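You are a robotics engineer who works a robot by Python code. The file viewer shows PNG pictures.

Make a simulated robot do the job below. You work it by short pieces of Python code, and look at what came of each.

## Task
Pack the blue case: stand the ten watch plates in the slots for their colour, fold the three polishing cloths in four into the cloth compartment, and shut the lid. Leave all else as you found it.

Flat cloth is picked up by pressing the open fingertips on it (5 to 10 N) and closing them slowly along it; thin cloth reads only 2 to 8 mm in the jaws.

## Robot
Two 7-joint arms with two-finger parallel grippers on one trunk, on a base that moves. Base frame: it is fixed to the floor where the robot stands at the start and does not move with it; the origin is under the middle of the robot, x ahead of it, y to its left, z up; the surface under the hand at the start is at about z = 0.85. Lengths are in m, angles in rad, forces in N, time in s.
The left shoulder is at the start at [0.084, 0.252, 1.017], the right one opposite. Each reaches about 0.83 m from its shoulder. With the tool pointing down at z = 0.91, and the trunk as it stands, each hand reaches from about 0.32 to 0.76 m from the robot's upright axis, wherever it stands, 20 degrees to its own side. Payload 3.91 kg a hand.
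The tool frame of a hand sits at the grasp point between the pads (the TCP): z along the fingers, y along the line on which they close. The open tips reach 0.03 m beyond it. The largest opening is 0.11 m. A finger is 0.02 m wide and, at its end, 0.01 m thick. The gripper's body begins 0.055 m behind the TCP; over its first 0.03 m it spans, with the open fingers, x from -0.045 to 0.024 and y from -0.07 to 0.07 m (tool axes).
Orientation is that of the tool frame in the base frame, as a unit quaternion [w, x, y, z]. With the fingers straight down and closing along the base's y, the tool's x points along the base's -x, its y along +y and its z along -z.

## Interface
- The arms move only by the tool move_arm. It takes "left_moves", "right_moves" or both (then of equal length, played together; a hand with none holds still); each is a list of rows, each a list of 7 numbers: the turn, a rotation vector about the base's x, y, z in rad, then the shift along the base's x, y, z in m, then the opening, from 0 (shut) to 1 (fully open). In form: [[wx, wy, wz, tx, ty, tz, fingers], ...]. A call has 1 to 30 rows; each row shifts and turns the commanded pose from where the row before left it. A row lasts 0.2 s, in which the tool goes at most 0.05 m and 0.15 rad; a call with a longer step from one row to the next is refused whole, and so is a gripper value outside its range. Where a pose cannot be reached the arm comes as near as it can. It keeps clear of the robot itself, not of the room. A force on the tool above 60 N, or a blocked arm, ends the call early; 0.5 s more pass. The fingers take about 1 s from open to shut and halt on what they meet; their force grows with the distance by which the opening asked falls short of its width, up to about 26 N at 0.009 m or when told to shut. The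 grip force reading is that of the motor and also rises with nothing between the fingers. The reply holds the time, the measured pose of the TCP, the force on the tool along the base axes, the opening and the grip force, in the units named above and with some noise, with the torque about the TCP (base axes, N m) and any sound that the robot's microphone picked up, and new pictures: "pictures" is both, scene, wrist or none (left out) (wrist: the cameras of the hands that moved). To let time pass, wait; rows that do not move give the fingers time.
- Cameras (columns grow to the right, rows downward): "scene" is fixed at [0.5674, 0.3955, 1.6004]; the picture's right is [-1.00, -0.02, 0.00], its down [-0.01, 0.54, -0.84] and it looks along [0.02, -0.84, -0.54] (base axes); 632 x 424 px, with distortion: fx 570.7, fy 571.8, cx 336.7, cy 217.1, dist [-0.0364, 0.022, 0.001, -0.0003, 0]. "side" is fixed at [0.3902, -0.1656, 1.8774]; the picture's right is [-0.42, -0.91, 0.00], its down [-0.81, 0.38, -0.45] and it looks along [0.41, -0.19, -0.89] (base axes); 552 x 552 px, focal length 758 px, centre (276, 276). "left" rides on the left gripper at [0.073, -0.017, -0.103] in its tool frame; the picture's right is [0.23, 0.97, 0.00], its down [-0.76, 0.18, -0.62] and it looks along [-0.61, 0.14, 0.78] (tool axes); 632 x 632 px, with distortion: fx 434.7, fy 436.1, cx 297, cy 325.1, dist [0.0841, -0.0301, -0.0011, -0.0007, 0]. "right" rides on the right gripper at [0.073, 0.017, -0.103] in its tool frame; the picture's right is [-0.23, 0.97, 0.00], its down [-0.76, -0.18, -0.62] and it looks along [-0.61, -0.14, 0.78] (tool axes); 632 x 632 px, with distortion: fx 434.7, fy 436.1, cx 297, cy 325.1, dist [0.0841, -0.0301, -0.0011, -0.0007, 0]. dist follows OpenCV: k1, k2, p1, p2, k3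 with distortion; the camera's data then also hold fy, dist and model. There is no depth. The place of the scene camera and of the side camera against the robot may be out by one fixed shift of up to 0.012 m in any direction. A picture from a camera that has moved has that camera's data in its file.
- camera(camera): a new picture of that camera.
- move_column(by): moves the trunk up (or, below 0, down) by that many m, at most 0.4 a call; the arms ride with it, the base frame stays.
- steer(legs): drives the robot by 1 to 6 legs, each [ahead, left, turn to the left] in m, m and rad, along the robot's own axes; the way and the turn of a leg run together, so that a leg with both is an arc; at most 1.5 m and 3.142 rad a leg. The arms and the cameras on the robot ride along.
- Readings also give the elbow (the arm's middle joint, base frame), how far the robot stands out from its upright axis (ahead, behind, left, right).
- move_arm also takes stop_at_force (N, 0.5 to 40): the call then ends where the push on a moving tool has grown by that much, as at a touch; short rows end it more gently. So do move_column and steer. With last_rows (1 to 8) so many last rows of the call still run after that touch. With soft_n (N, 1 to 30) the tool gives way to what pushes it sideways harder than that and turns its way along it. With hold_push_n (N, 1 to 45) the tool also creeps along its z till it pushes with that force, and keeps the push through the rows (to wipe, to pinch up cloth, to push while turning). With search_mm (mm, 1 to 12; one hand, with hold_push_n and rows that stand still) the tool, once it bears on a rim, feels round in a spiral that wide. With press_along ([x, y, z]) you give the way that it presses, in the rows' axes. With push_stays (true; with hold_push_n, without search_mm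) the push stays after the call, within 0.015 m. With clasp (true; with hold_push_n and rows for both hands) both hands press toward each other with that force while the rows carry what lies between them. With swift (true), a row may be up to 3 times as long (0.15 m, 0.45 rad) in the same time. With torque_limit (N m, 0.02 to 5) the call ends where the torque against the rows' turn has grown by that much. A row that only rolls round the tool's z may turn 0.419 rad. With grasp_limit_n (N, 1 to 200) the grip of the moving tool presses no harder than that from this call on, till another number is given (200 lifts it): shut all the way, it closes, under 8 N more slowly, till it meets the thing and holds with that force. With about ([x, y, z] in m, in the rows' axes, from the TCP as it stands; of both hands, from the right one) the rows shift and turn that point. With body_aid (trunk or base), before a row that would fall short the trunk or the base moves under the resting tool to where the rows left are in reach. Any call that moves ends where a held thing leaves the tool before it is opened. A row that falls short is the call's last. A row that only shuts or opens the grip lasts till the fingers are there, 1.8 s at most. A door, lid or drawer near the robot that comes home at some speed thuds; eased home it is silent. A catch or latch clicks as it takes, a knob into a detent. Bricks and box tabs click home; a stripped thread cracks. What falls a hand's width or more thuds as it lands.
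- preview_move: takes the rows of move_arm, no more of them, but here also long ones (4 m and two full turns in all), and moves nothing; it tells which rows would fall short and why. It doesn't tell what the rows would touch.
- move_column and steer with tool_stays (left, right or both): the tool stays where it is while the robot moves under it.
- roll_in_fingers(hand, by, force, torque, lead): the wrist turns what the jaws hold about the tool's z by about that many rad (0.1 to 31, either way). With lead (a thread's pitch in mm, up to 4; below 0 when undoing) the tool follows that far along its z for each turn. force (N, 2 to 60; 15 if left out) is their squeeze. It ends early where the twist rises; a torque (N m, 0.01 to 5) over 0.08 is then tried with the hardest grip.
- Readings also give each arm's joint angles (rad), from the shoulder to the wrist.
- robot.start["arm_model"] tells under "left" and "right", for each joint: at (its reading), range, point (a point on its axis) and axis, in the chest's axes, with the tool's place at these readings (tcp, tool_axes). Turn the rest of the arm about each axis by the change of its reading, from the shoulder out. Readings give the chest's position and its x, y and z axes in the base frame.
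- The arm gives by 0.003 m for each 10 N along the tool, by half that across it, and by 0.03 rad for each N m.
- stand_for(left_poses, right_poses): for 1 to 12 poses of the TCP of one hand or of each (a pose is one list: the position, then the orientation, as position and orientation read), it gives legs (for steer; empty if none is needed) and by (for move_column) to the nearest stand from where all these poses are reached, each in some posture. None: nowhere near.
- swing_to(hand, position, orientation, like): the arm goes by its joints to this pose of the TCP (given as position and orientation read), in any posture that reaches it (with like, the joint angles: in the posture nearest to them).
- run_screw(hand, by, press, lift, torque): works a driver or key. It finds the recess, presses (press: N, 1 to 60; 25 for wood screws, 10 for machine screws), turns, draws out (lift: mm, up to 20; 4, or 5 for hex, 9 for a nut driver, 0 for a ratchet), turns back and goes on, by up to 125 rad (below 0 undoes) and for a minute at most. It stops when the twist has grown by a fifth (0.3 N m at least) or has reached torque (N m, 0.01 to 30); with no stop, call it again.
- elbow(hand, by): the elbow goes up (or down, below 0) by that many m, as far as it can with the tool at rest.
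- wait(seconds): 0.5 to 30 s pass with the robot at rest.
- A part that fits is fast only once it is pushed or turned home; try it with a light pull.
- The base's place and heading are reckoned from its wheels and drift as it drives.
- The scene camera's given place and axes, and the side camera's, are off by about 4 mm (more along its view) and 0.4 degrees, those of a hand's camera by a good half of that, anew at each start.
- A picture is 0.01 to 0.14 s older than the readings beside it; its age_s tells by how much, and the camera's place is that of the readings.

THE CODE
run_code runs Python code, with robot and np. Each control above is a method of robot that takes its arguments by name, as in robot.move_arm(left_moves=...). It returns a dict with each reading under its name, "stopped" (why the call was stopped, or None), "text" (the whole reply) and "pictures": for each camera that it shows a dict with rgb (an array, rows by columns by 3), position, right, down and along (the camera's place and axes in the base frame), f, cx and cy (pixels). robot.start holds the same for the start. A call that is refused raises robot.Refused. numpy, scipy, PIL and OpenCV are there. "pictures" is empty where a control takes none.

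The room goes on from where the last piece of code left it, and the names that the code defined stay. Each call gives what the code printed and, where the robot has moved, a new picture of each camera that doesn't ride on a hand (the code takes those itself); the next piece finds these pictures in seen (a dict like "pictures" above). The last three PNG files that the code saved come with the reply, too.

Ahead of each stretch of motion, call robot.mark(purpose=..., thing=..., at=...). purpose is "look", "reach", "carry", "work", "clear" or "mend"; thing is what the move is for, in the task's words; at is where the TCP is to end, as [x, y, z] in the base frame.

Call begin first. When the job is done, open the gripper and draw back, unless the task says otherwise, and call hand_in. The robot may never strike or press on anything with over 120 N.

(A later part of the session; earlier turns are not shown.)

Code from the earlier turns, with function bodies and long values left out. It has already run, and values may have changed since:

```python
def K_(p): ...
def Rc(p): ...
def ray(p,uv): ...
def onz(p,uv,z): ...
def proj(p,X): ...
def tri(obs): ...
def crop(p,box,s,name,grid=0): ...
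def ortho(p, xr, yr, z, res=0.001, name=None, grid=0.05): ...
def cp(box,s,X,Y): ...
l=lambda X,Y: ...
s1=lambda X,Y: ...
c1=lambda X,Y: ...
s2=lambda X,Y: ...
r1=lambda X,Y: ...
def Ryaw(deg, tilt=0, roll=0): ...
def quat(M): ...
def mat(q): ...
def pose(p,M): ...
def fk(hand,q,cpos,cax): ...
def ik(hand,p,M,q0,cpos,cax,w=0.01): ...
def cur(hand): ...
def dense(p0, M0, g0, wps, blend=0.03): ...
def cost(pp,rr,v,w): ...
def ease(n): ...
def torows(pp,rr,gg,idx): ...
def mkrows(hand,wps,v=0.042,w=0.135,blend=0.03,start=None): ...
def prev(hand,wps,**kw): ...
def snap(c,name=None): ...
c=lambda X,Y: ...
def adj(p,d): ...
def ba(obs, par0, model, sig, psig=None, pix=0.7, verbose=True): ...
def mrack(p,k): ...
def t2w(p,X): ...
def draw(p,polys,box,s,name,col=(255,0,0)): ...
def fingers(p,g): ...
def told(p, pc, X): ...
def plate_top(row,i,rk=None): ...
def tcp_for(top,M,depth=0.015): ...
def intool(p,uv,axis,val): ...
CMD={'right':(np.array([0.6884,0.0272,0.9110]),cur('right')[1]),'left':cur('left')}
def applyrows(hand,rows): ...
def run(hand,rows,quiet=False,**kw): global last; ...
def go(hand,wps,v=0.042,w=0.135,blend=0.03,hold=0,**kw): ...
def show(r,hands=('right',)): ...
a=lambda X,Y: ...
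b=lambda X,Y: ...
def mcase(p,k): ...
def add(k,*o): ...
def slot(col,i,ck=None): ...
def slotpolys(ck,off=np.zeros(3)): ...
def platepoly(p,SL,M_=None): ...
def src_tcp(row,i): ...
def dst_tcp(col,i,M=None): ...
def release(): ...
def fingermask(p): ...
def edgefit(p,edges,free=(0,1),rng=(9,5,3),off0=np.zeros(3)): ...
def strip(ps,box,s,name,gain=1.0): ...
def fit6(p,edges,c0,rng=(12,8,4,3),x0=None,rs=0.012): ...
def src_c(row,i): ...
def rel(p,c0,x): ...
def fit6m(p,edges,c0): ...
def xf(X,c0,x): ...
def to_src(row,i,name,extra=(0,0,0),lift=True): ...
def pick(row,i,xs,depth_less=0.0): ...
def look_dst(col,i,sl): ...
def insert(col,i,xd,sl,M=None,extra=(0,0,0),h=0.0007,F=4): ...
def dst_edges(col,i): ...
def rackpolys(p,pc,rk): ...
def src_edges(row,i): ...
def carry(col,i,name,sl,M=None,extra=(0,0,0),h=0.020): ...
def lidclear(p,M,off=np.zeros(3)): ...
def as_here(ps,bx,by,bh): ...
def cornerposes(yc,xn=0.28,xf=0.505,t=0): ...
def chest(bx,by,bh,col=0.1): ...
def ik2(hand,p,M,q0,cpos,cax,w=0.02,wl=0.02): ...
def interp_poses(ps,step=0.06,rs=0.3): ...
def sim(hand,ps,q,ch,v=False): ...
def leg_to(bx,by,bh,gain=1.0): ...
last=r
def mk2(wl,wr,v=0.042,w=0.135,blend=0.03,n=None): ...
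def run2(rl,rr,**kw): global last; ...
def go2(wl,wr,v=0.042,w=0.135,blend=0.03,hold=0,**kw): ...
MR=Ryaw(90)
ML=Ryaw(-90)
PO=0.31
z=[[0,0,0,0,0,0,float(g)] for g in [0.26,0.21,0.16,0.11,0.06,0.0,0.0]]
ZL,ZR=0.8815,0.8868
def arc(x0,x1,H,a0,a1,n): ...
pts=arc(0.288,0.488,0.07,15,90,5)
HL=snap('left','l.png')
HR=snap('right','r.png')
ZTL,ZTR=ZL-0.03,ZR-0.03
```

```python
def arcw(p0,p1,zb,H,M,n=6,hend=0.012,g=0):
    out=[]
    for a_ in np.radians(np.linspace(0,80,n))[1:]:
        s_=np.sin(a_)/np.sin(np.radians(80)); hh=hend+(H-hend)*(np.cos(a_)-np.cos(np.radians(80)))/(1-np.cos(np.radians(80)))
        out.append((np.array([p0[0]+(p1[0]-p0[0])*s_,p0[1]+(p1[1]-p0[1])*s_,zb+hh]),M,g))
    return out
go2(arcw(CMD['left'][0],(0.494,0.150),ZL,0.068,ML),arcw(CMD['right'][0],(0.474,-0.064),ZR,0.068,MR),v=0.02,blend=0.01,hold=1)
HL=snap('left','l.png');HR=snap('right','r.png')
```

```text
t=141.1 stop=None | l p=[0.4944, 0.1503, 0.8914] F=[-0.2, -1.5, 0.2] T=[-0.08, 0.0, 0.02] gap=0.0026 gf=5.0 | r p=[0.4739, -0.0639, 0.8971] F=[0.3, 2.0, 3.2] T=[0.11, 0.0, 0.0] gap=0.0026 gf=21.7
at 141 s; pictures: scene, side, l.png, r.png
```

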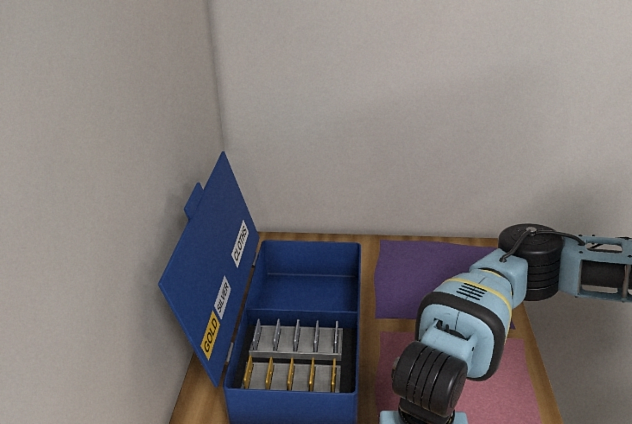

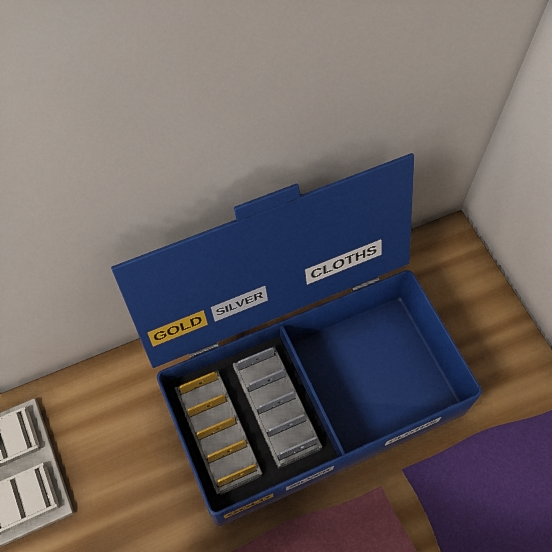

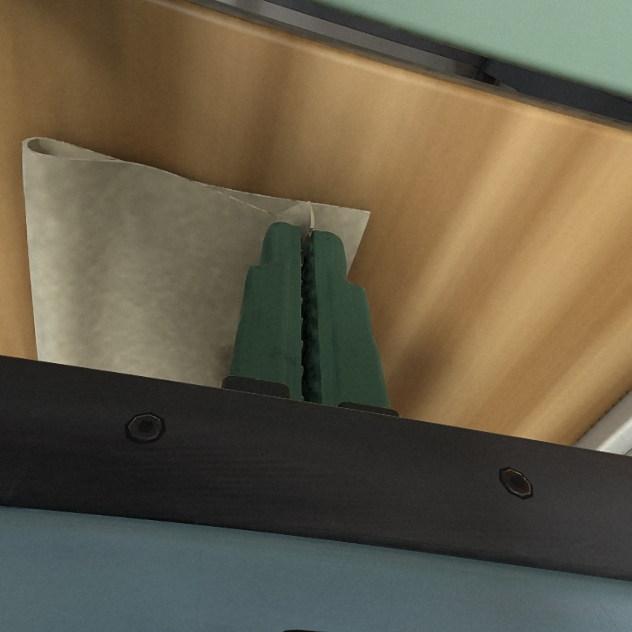

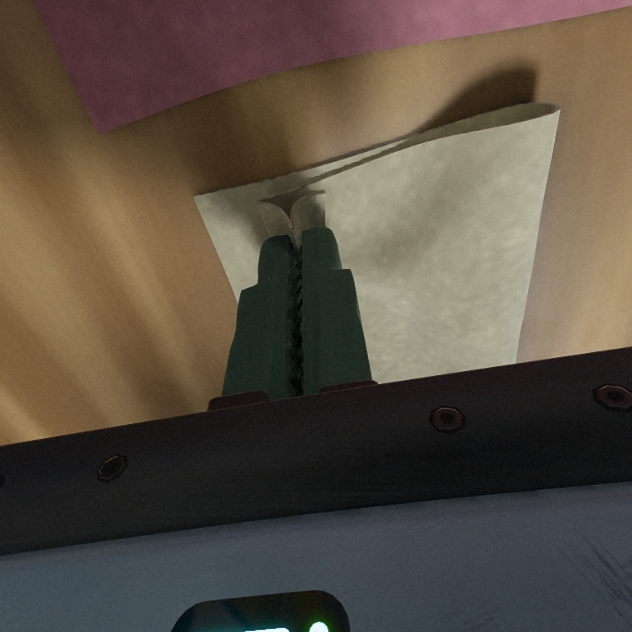

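```python
print('L corner',onz(HL,[(370,211)],ZTL),'fold',onz(HL,[(23,146),(38,360)],ZTL+0.006))
print('R corner',onz(HR,[(193,196)],ZTR),'fold',onz(HR,[(559,110),(517,360)],ZTR+0.006),'bulge',onz(HR,[(259,201)],ZTR+0.006))
crop(HL,(220,170,420,300),5,'l.png',20);crop(HR,(180,140,380,270),5,'r.png',20)
```

```text
L corner [[0.5168 0.1664 0.8515]] fold [[0.4079 0.1639 0.8575]
 [0.4003 0.0732 0.8575]]
R corner [[ 0.5046 -0.088   0.8568]] fold [[ 0.3927 -0.089   0.8628]
 [ 0.3959  0.0088  0.8628]] bulge [[ 0.4824 -0.0838  0.8628]]
at 141 s; pictures: l.png, r.png
```

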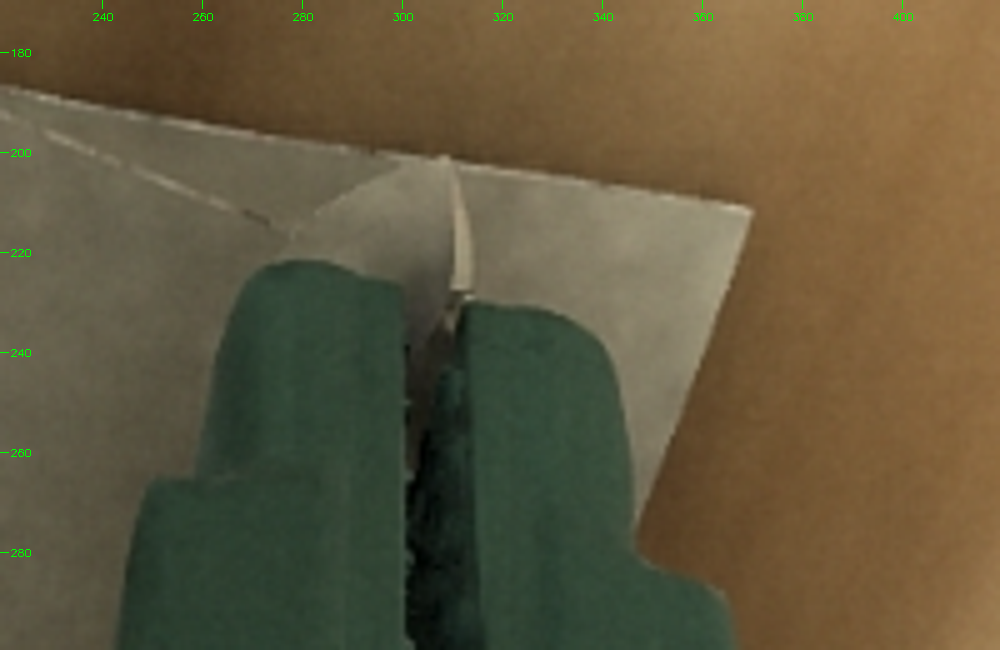

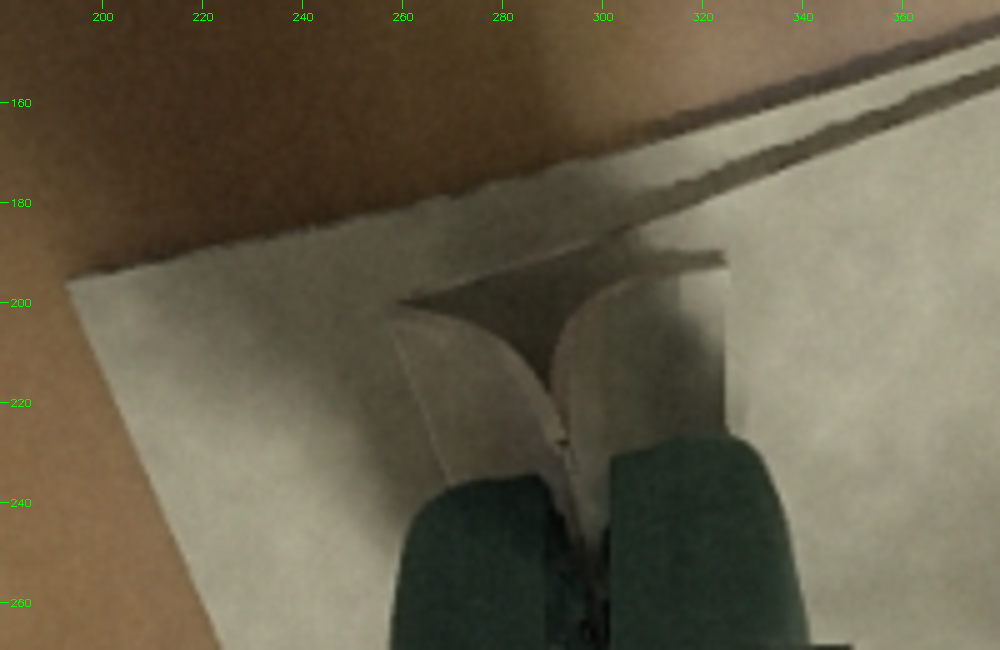

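```python
go2([((0.486,0.150,ZL+0.03),ML,0),((0.467,0.149,ZL+0.036),ML,0)],[((0.467,-0.064,ZR+0.032),MR,0),((0.450,-0.064,ZR+0.038),MR,0)],v=0.015,blend=0.01,hold=1)
HL=snap('left','l.png');HR=snap('right','r.png')
```

```text
t=142.2 stop=None | l p=[0.4675, 0.1496, 0.9154] F=[0.2, -0.7, -0.1] T=[-0.04, 0.03, 0.01] gap=0.0026 gf=5.0 | r p=[0.4499, -0.0644, 0.9212] F=[0.0, 1.0, -0.4] T=[0.0, 0.01, 0.0] gap=0.0026 gf=22.2
at 142 s; pictures: scene, side, l.png, r.png
```

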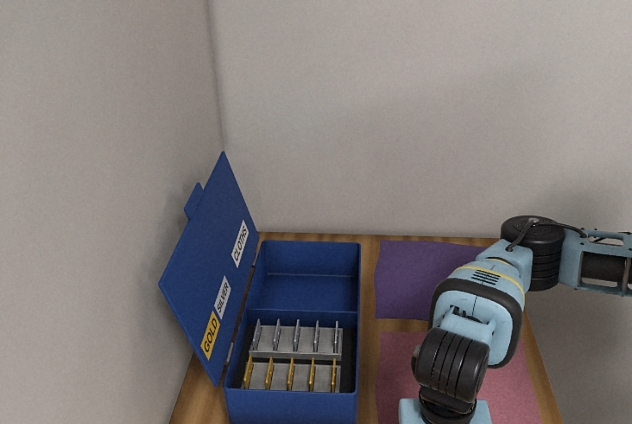

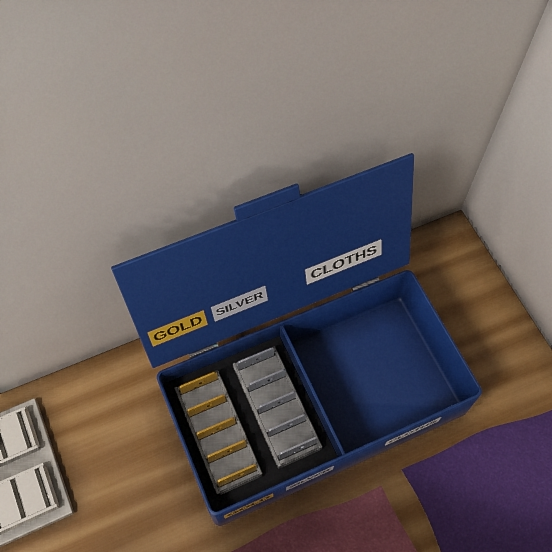

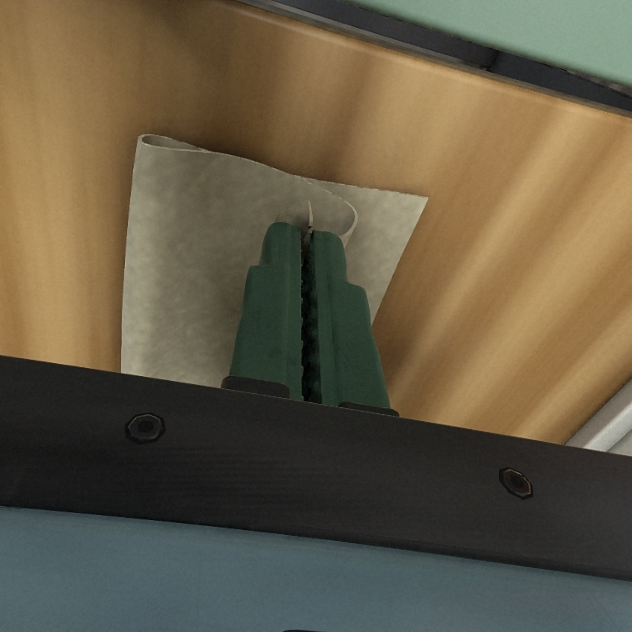

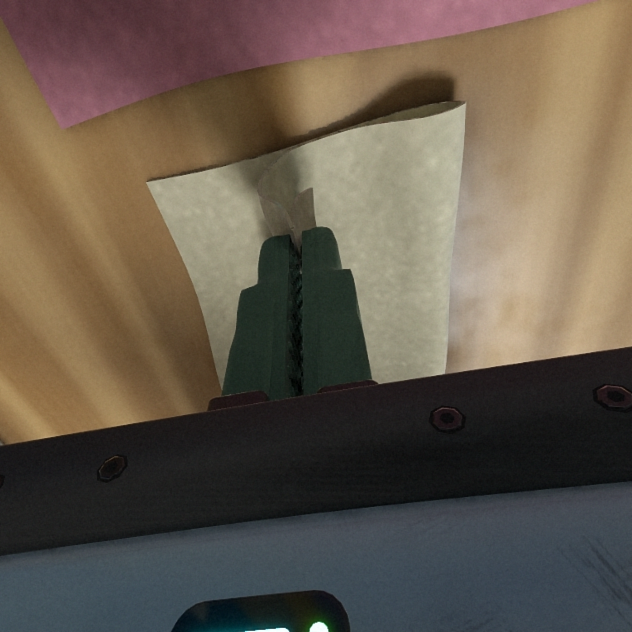

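```python
robot.mark(purpose='mend',thing='beige polishing cloth',at=[0.393,-0.064,0.972])
go2([((0.440,0.150,ZL+0.068),ML,0),((0.405,0.151,ZL+0.087),ML,0)],[((0.425,-0.0635,ZR+0.068),MR,0),((0.392,-0.0625,ZR+0.087),MR,0)],v=0.02,blend=0.01,hold=1)
HL=snap('left','l.png');HR=snap('right','r.png')
```

```text
t=143.9 stop=None | l p=[0.4055, 0.1512, 0.9666] F=[0.1, -0.6, 0.1] T=[-0.01, 0.03, 0.01] gap=0.0026 gf=5.4 | r p=[0.3916, -0.063, 0.9703] F=[-0.2, 0.7, -0.3] T=[-0.01, -0.02, 0.01] gap=0.0026 gf=21.9
at 144 s; pictures: scene, side, l.png, r.png
```

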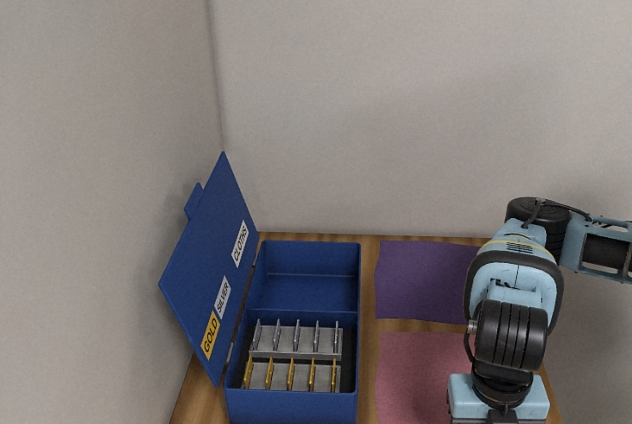

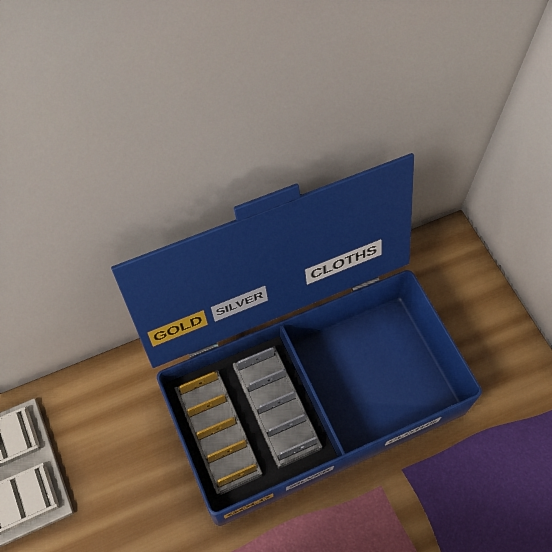

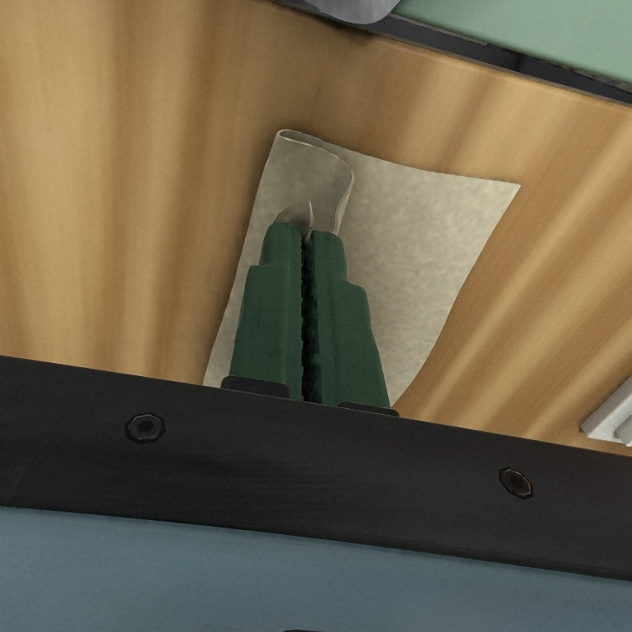

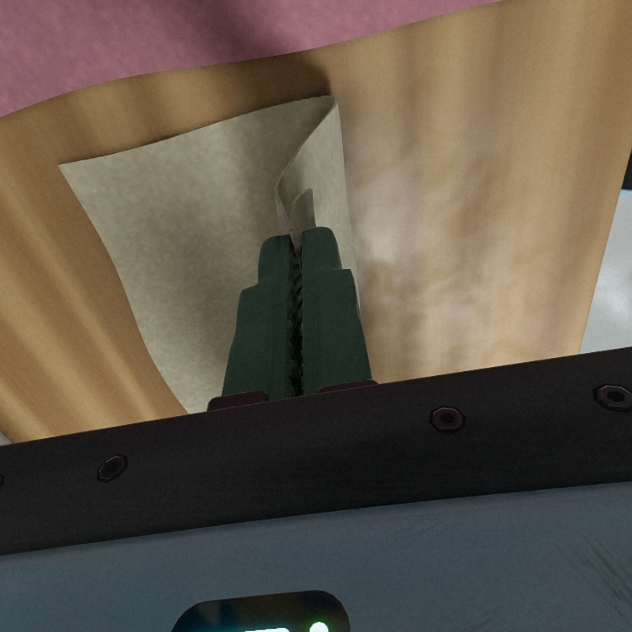

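```python
print('L corner',onz(HL,[(521,185)],ZTL),'fold',onz(HL,[(276,135),(203,385)],ZTL+0.006))
print('R corner',onz(HR,[(58,165)],ZTR),'fold',onz(HR,[(339,101),(358,300)],ZTR+0.008))
crop(HL,(220,110,420,270),5,'l.png',20);crop(HR,(200,80,400,270),5,'r.png',20)
```

```text
L corner [[0.5183 0.1667 0.8515]] fold [[ 0.3929  0.165   0.8575]
 [ 0.3752 -0.0081  0.8575]]
R corner [[ 0.5035 -0.0904  0.8568]] fold [[ 0.3672 -0.09    0.8648]
 [ 0.3736  0.0144  0.8648]]
at 144 s; pictures: l.png, r.png
```

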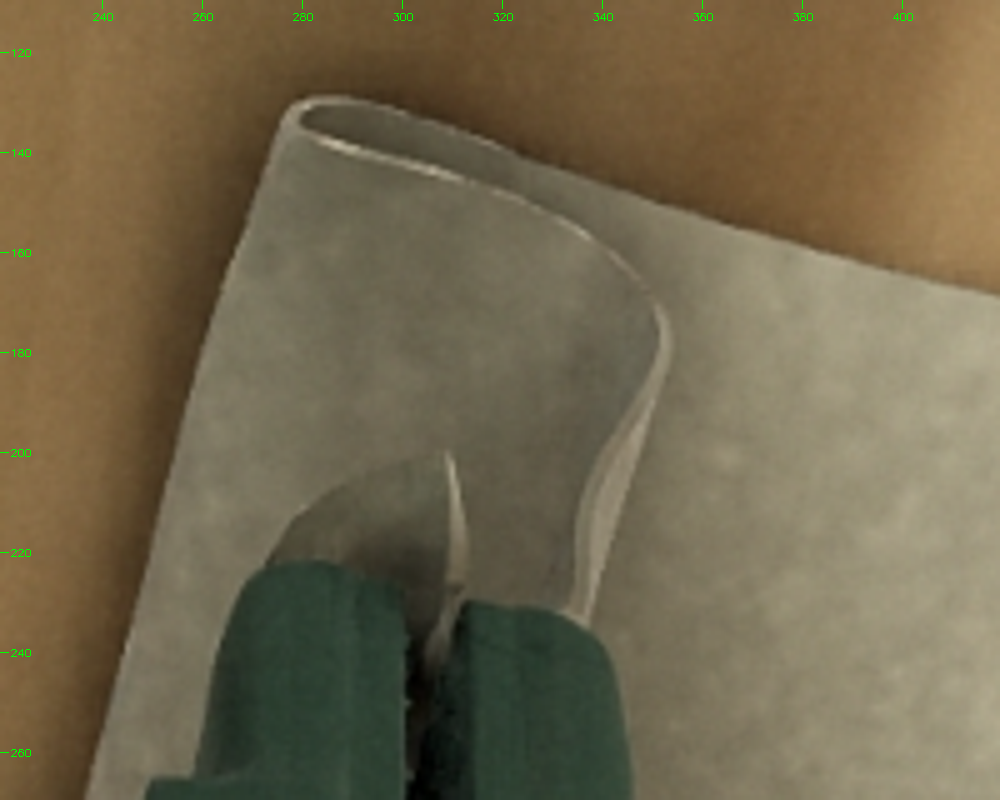

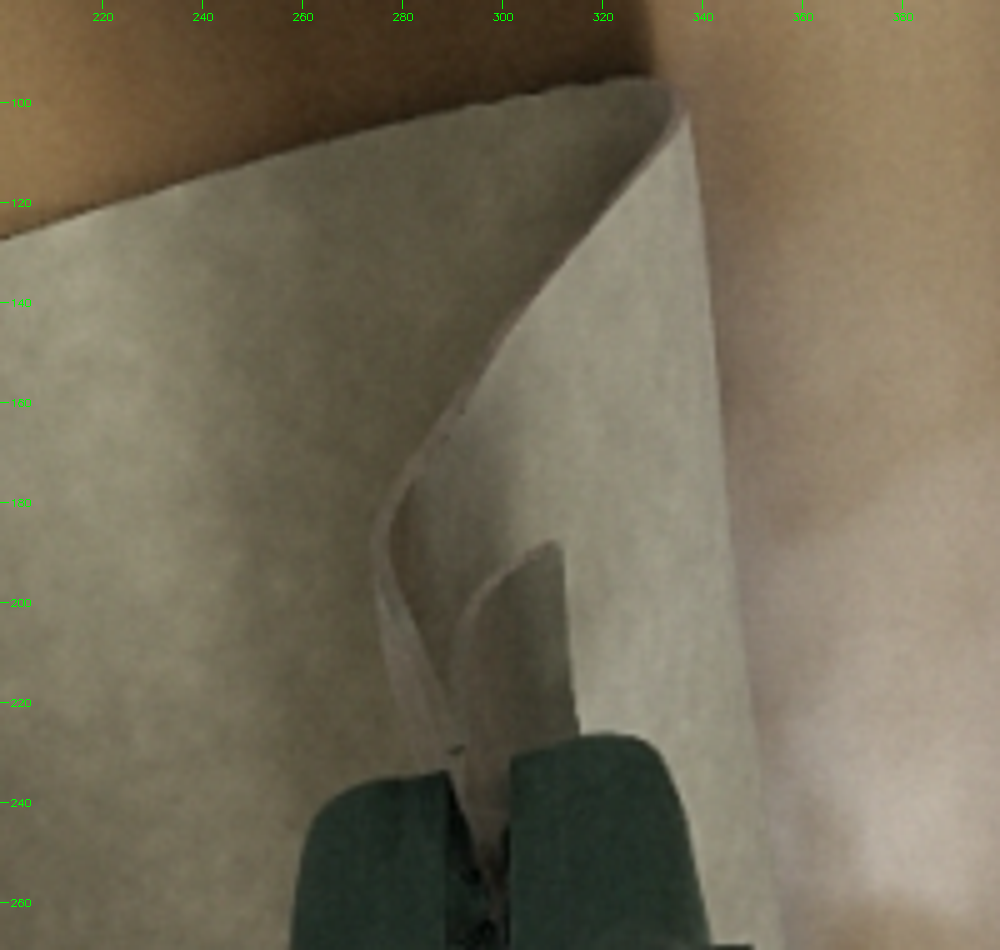

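```python
robot.mark(purpose='work',thing='beige polishing cloth',at=[0.462,-0.064,0.908])
go2([((0.475,0.150,ZL+0.022),ML,0)],[((0.461,-0.064,ZR+0.024),MR,0)],v=0.02,hold=1)
HL=snap('left','l.png');HR=snap('right','r.png')
```

```text
t=145.8 stop=None | l p=[0.4755, 0.1509, 0.9016] F=[0.4, -1.0, -0.1] T=[-0.07, 0.06, 0.03] gap=0.0026 gf=5.4 | r p=[0.4613, -0.0641, 0.9073] F=[0.0, 1.2, 0.0] T=[0.04, 0.01, 0.0] gap=0.0026 gf=21.4
at 146 s; pictures: scene, side, l.png, r.png
```

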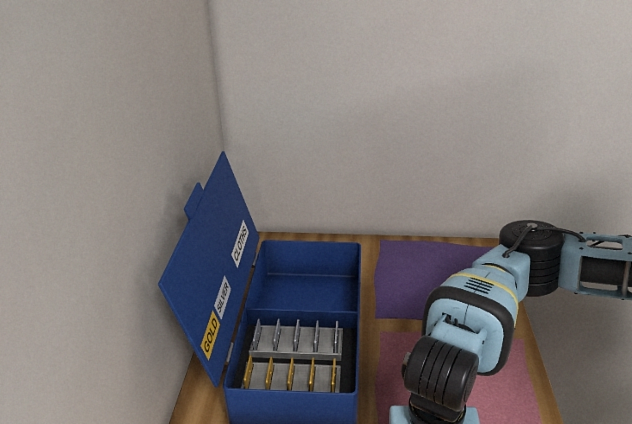

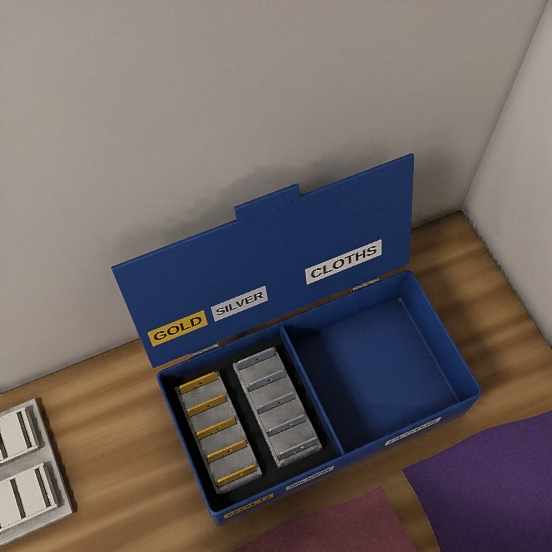

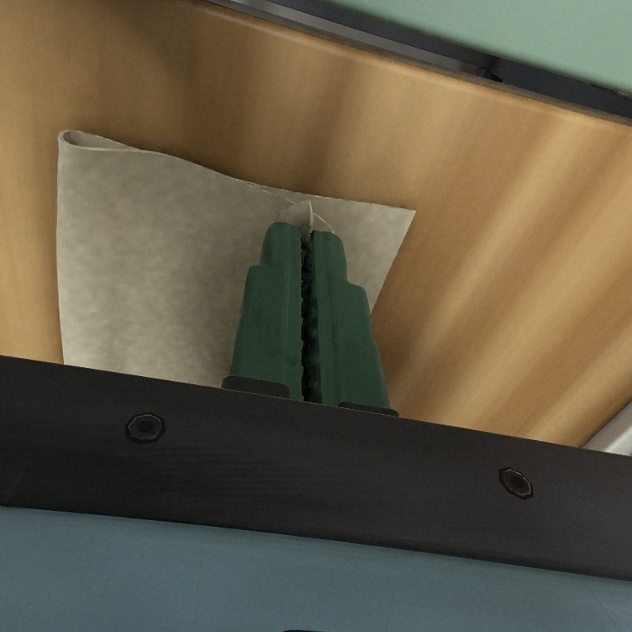

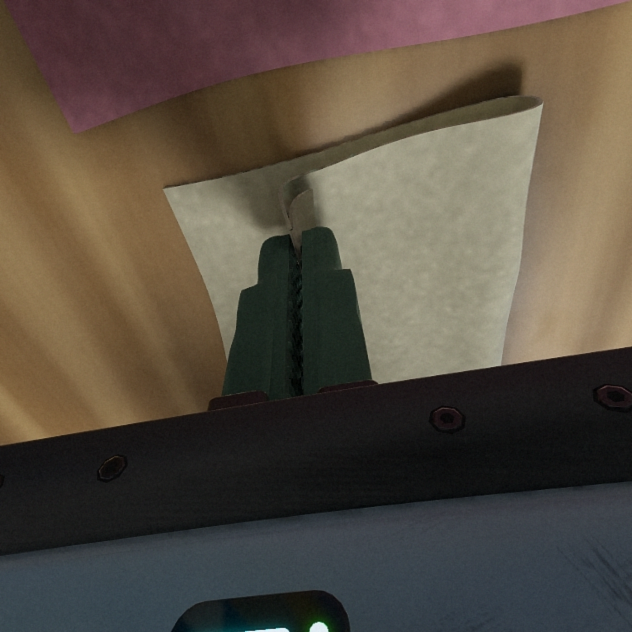

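```python
robot.mark(purpose='clear',thing='beige polishing cloth',at=[0.51,-0.064,0.95])
rows=[[0,0,0,0.008,0,-0.008,0],[0,0,0,0.002,0,-0.002,0],[0,0,0,0.004,0,0,0.2],[0,0,0,0.012,0,0,0.22],[0,0,0,0.014,0,0,0.22],[0,0,0,0.012,0,0.004,0.22],[0,0,0,0.0,0,0.025,0.25],[0,0,0,-0.015,0,0.035,0.3],[0,0,0,-0.015,0,0.02,0.31],[0,0,0,0,0,0,0.31]]
run2(rows,rows)
HL=snap('left','l.png');HR=snap('right','r.png')
```

```text
t=148.2 stop=None | l p=[0.4976, 0.1503, 0.9751] F=[0.2, 0.0, 0.0] T=[-0.01, 0.01, 0.01] gap=0.0330 gf=0.0 | r p=[0.4833, -0.0642, 0.9814] F=[0.2, 0.3, -0.2] T=[-0.04, 0.03, 0.0] gap=0.0330 gf=0.0
at 148 s; pictures: scene, side, l.png, r.png
```

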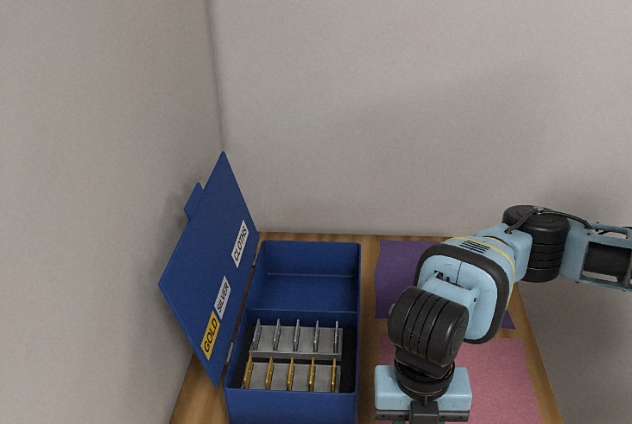

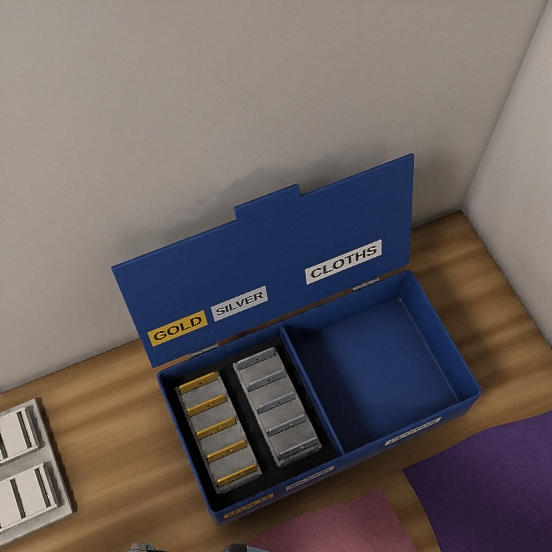

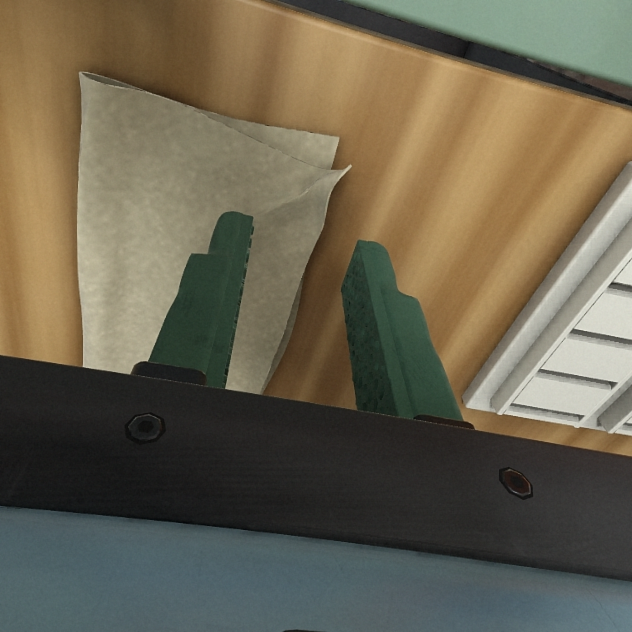

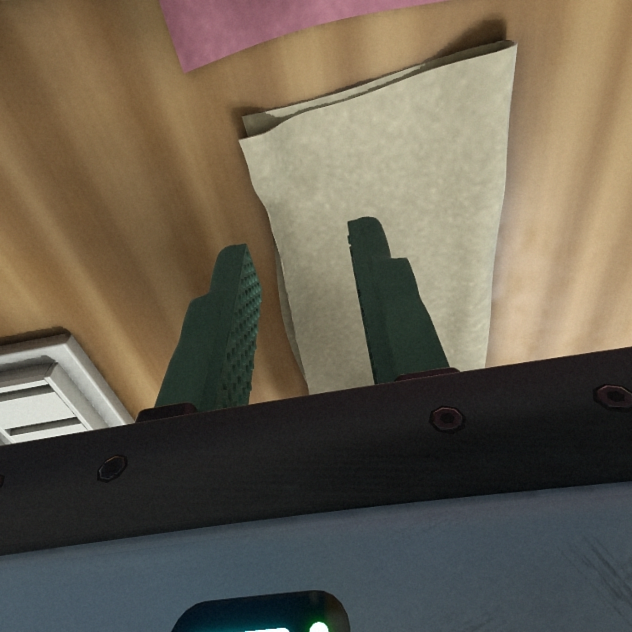

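```python
a_=ortho(HL,(0.33,0.58),(-0.13,0.22),ZTL+0.002,0.0004,'a.png');b_=ortho(HR,(0.33,0.58),(-0.13,0.22),ZTR+0.002,0.0004,'b.png')
ch=(np.array(last['chest position']),np.array(last['chest axes']))
print(last['left_joint angles'],last['right_joint angles'],last['left_elbow'],last['right_elbow'])
```

```text
[2.199, 0.408, -1.593, 1.414, 1.674, -1.611, -0.543] [2.061, 0.379, -1.363, 1.436, 1.527, -1.772, -0.543] [0.3129, 0.3983, 1.1492] [0.3019, -0.3059, 1.1121]
at 148 s; pictures: a.png, b.png
```

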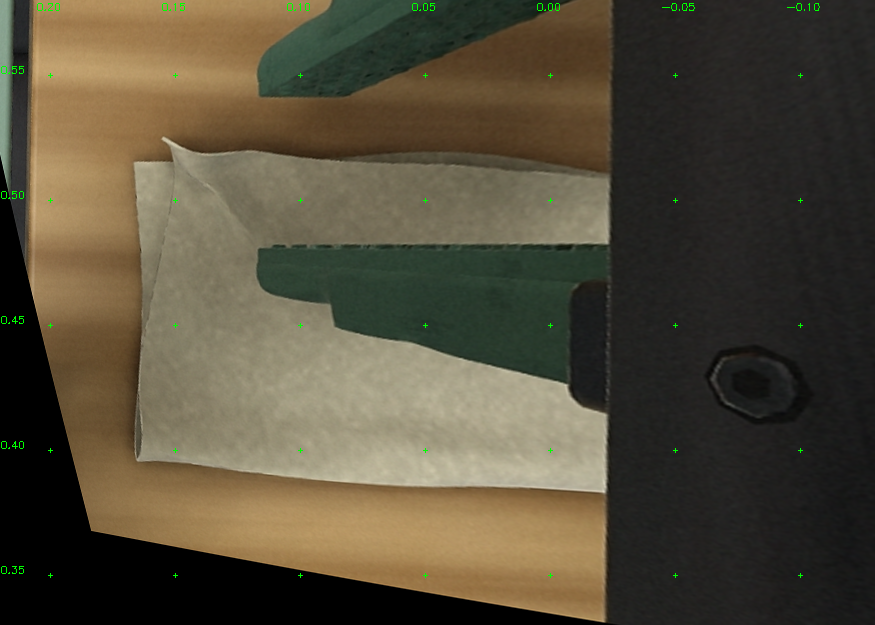

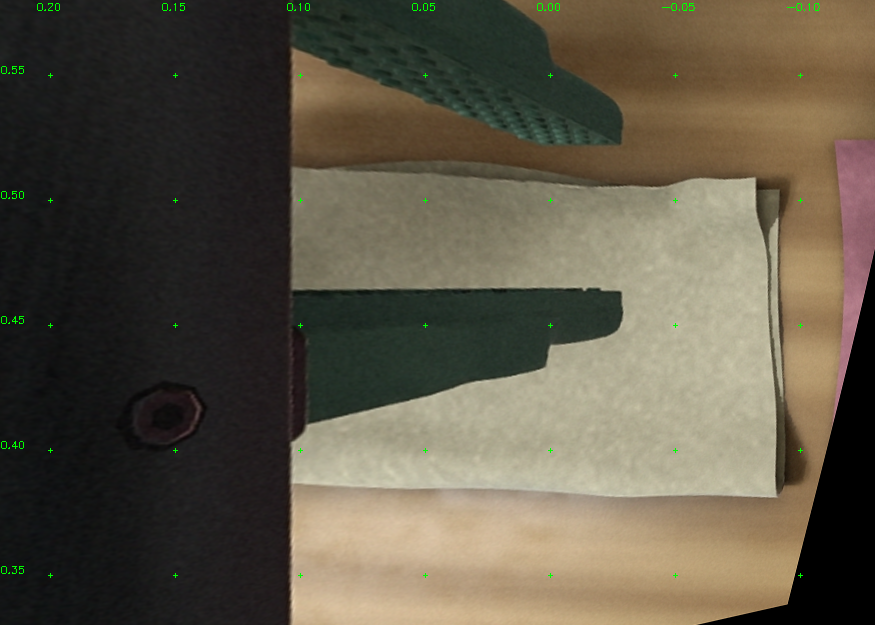

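```python
M2=Ryaw(-1.5)
robot.mark(purpose='reach',thing='beige polishing cloth',at=[0.445,-0.063,0.889])
go2([((0.34,0.33,1.02),ML,PO)],[((0.455,-0.063,0.96),Ryaw(20),PO),((0.445,-0.063,0.925),M2,PO)],hold=1)
print(last['right_joint angles'],last['right_elbow'])
HR=snap('right','r.png')
ortho(HR,(0.36,0.55),(-0.14,0.02),ZTR+0.002,0.0003,'b.png',grid=0.02);
```

```text
t=151.3 stop=None | l p=[0.3403, 0.3304, 1.0176] F=[0.1, 0.1, 0.0] T=[-0.01, 0.01, 0.01] gap=0.0330 gf=0.1 | r p=[0.4449, -0.0638, 0.9215] F=[0.1, 0.0, 0.0] T=[0.0, 0.01, 0.0] gap=0.0330 gf=0.1
[1.936, 0.452, -1.381, 1.637, 1.456, -1.703, 1.173] [0.291, -0.3291, 1.0739]
at 151 s; pictures: scene, side, r.png, b.png
```

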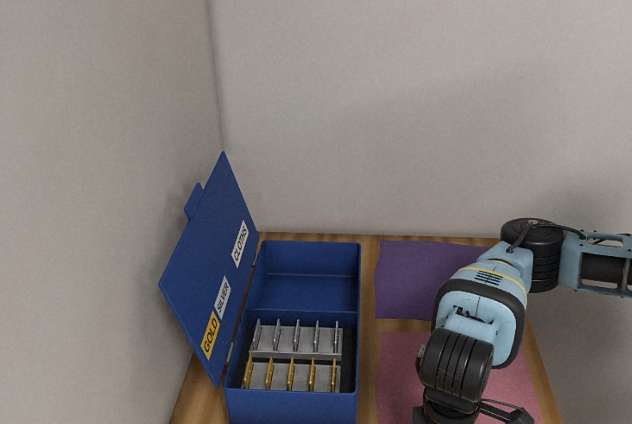

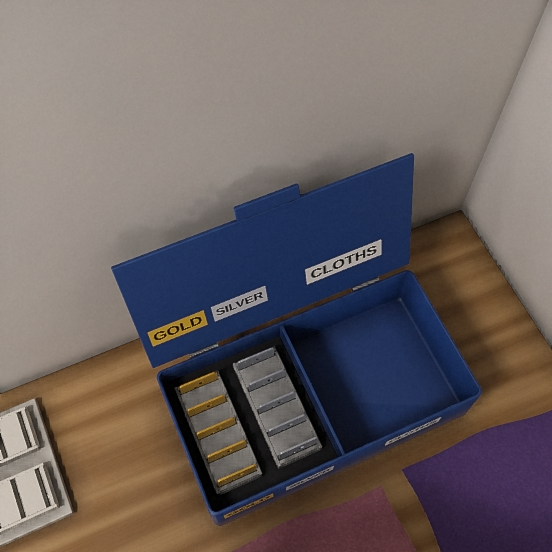

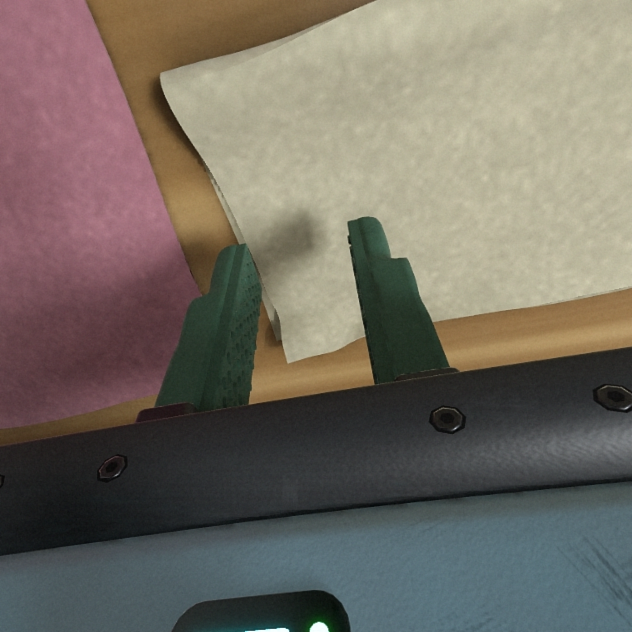

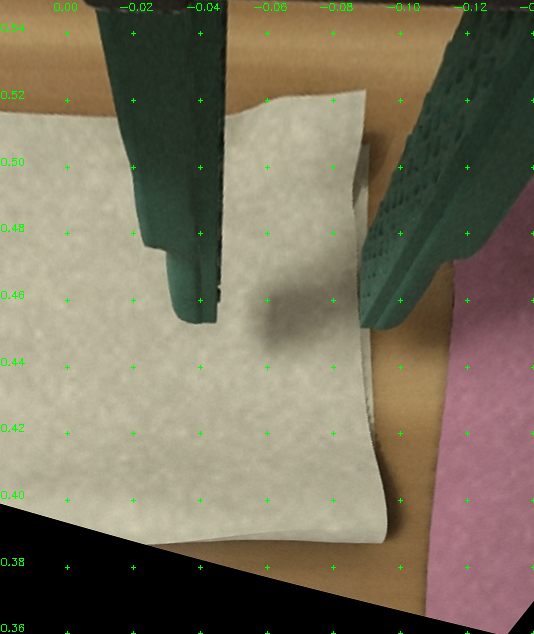

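```python
def resync(*hs):
    for h in hs: CMD[h]=(cur(h)[0],CMD[h][1])
resync('left','right')
def pinchrows(po,n0=4,steps=5):
    return [[0,0,0,0,0,0,po]]*n0+[[0,0,0,0.0001*(-1)**k,0,0,float(g)] for k,g in enumerate(np.linspace(po,0,steps+1)[1:])]+[[0,0,0,0,0,0,0.0]]
go('right',[((0.446,-0.065,0.893),M2,PO)],v=0.02)
r=run('right',[[0,0,0,0,0,0,PO]]*5,hold_push_n=8)
Hp=snap('right')
r=run('right',pinchrows(PO,n0=0),hold_push_n=8)
HR=snap('right','r.png'); crop(Hp,(150,120,450,380),3,'a.png',20); crop(HR,(150,120,450,380),3,'b.png',20)
```

```text
t=152.4 stop=None | r p=[0.4462, -0.0641, 0.8933] F=[0.1, 0.1, -0.2] T=[-0.02, 0.02, 0.0] gap=0.0330 gf=0.0
resync [ 0.0001 -0.001   0.0035]
t=153.5 stop=None | r p=[0.4459, -0.064, 0.8895] F=[-0.8, 0.0, 8.3] T=[-0.21, 0.01, -0.01] gap=0.0330 gf=0.4
resync [0.0004 0.0001 0.0001]
t=160.5 stop=None | r p=[0.4456, -0.0641, 0.8894] F=[-0.1, -1.0, 7.9] T=[-0.07, 0.02, -0.01] gap=0.0026 gf=7.4
at 161 s; pictures: scene, side, r.png, a.png, b.png
```

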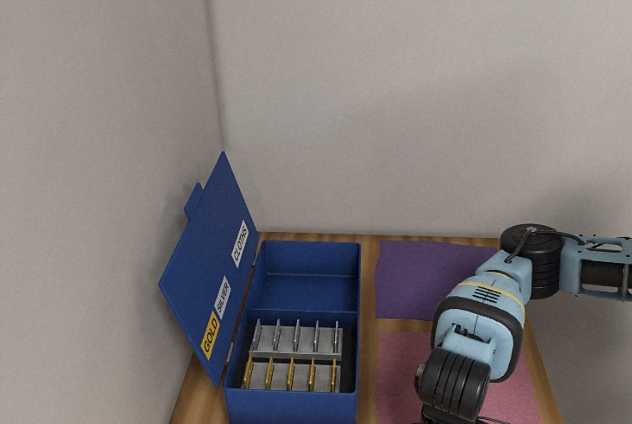

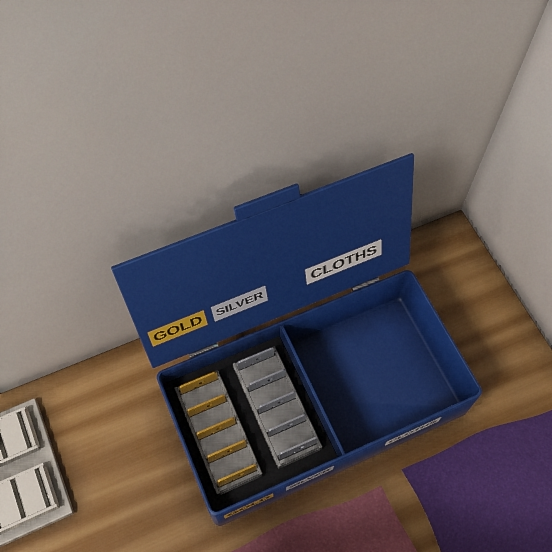

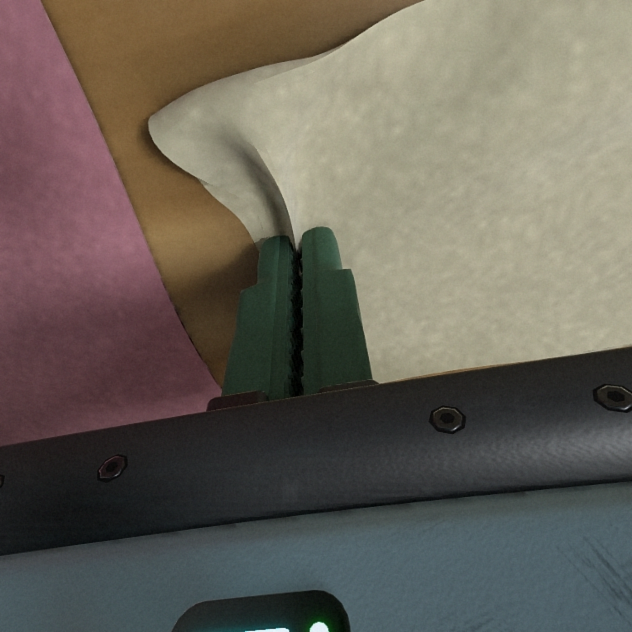

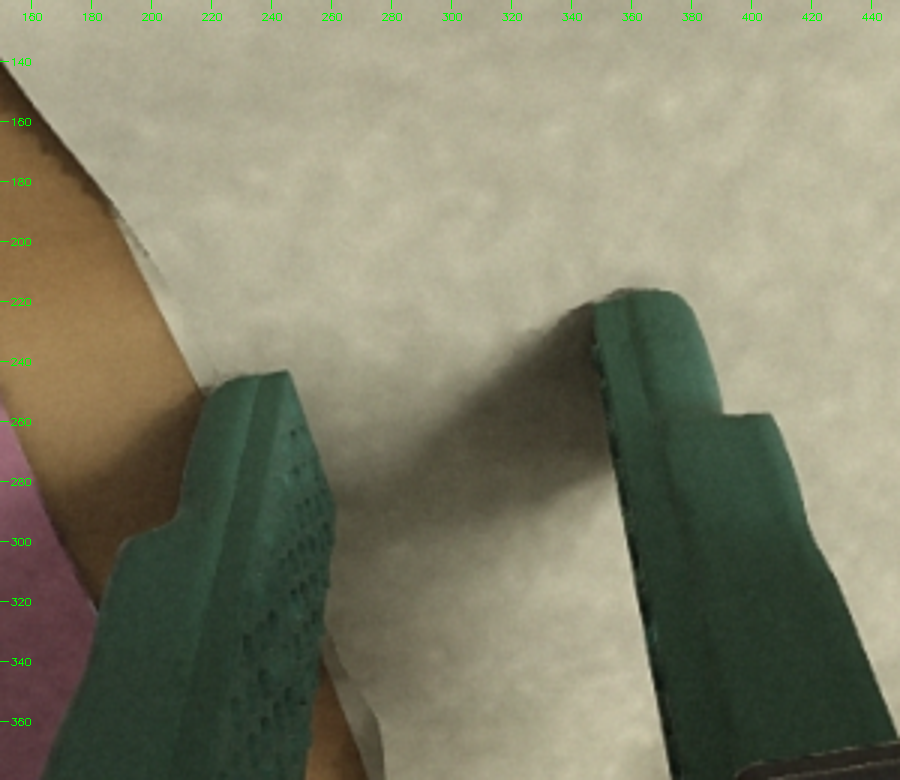

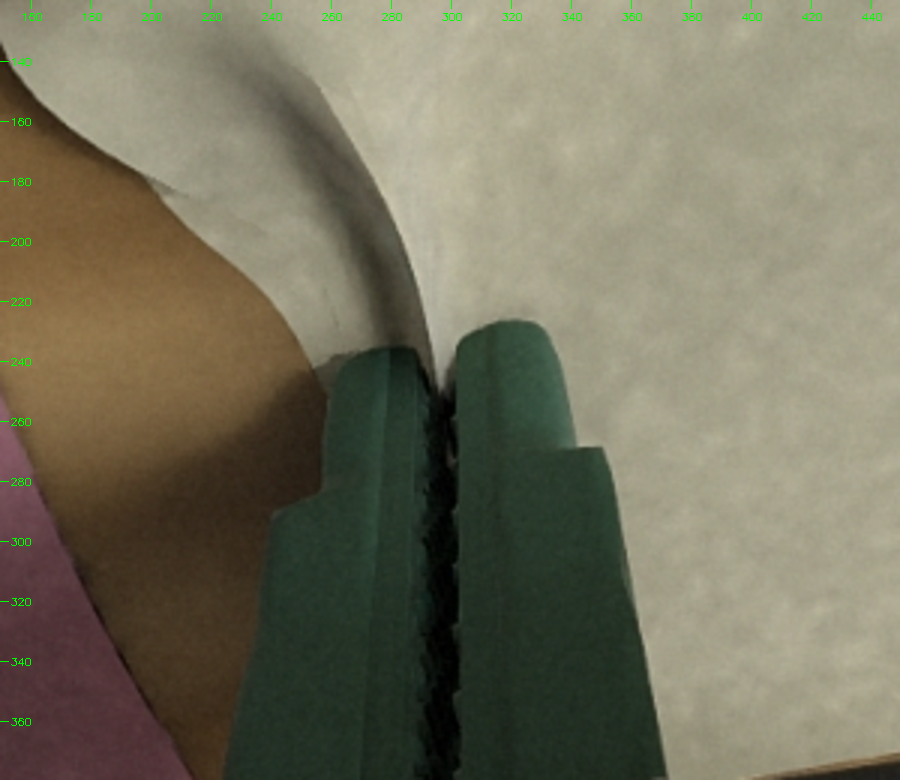

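```python
robot.mark(purpose='work',thing='beige polishing cloth',at=[0.452,0.12,0.91])
ZR=0.888
go('right',[((0.447,-0.045,ZR+0.03),M2,0),((0.448,-0.02,ZR+0.05),M2,0)],v=0.018,blend=0.01,hold=1)
resync('right')
HR=snap('right','r.png');HL=snap('left','l.png')
```

```text
resync [-0.0005  0.      0.004 ]
t=162.0 stop=None | r p=[0.4485, -0.02, 0.934] F=[0.1, 0.1, 0.0] T=[-0.03, 0.02, 0.0] gap=0.0026 gf=7.1
at 162 s; pictures: scene, side, r.png, l.png
```

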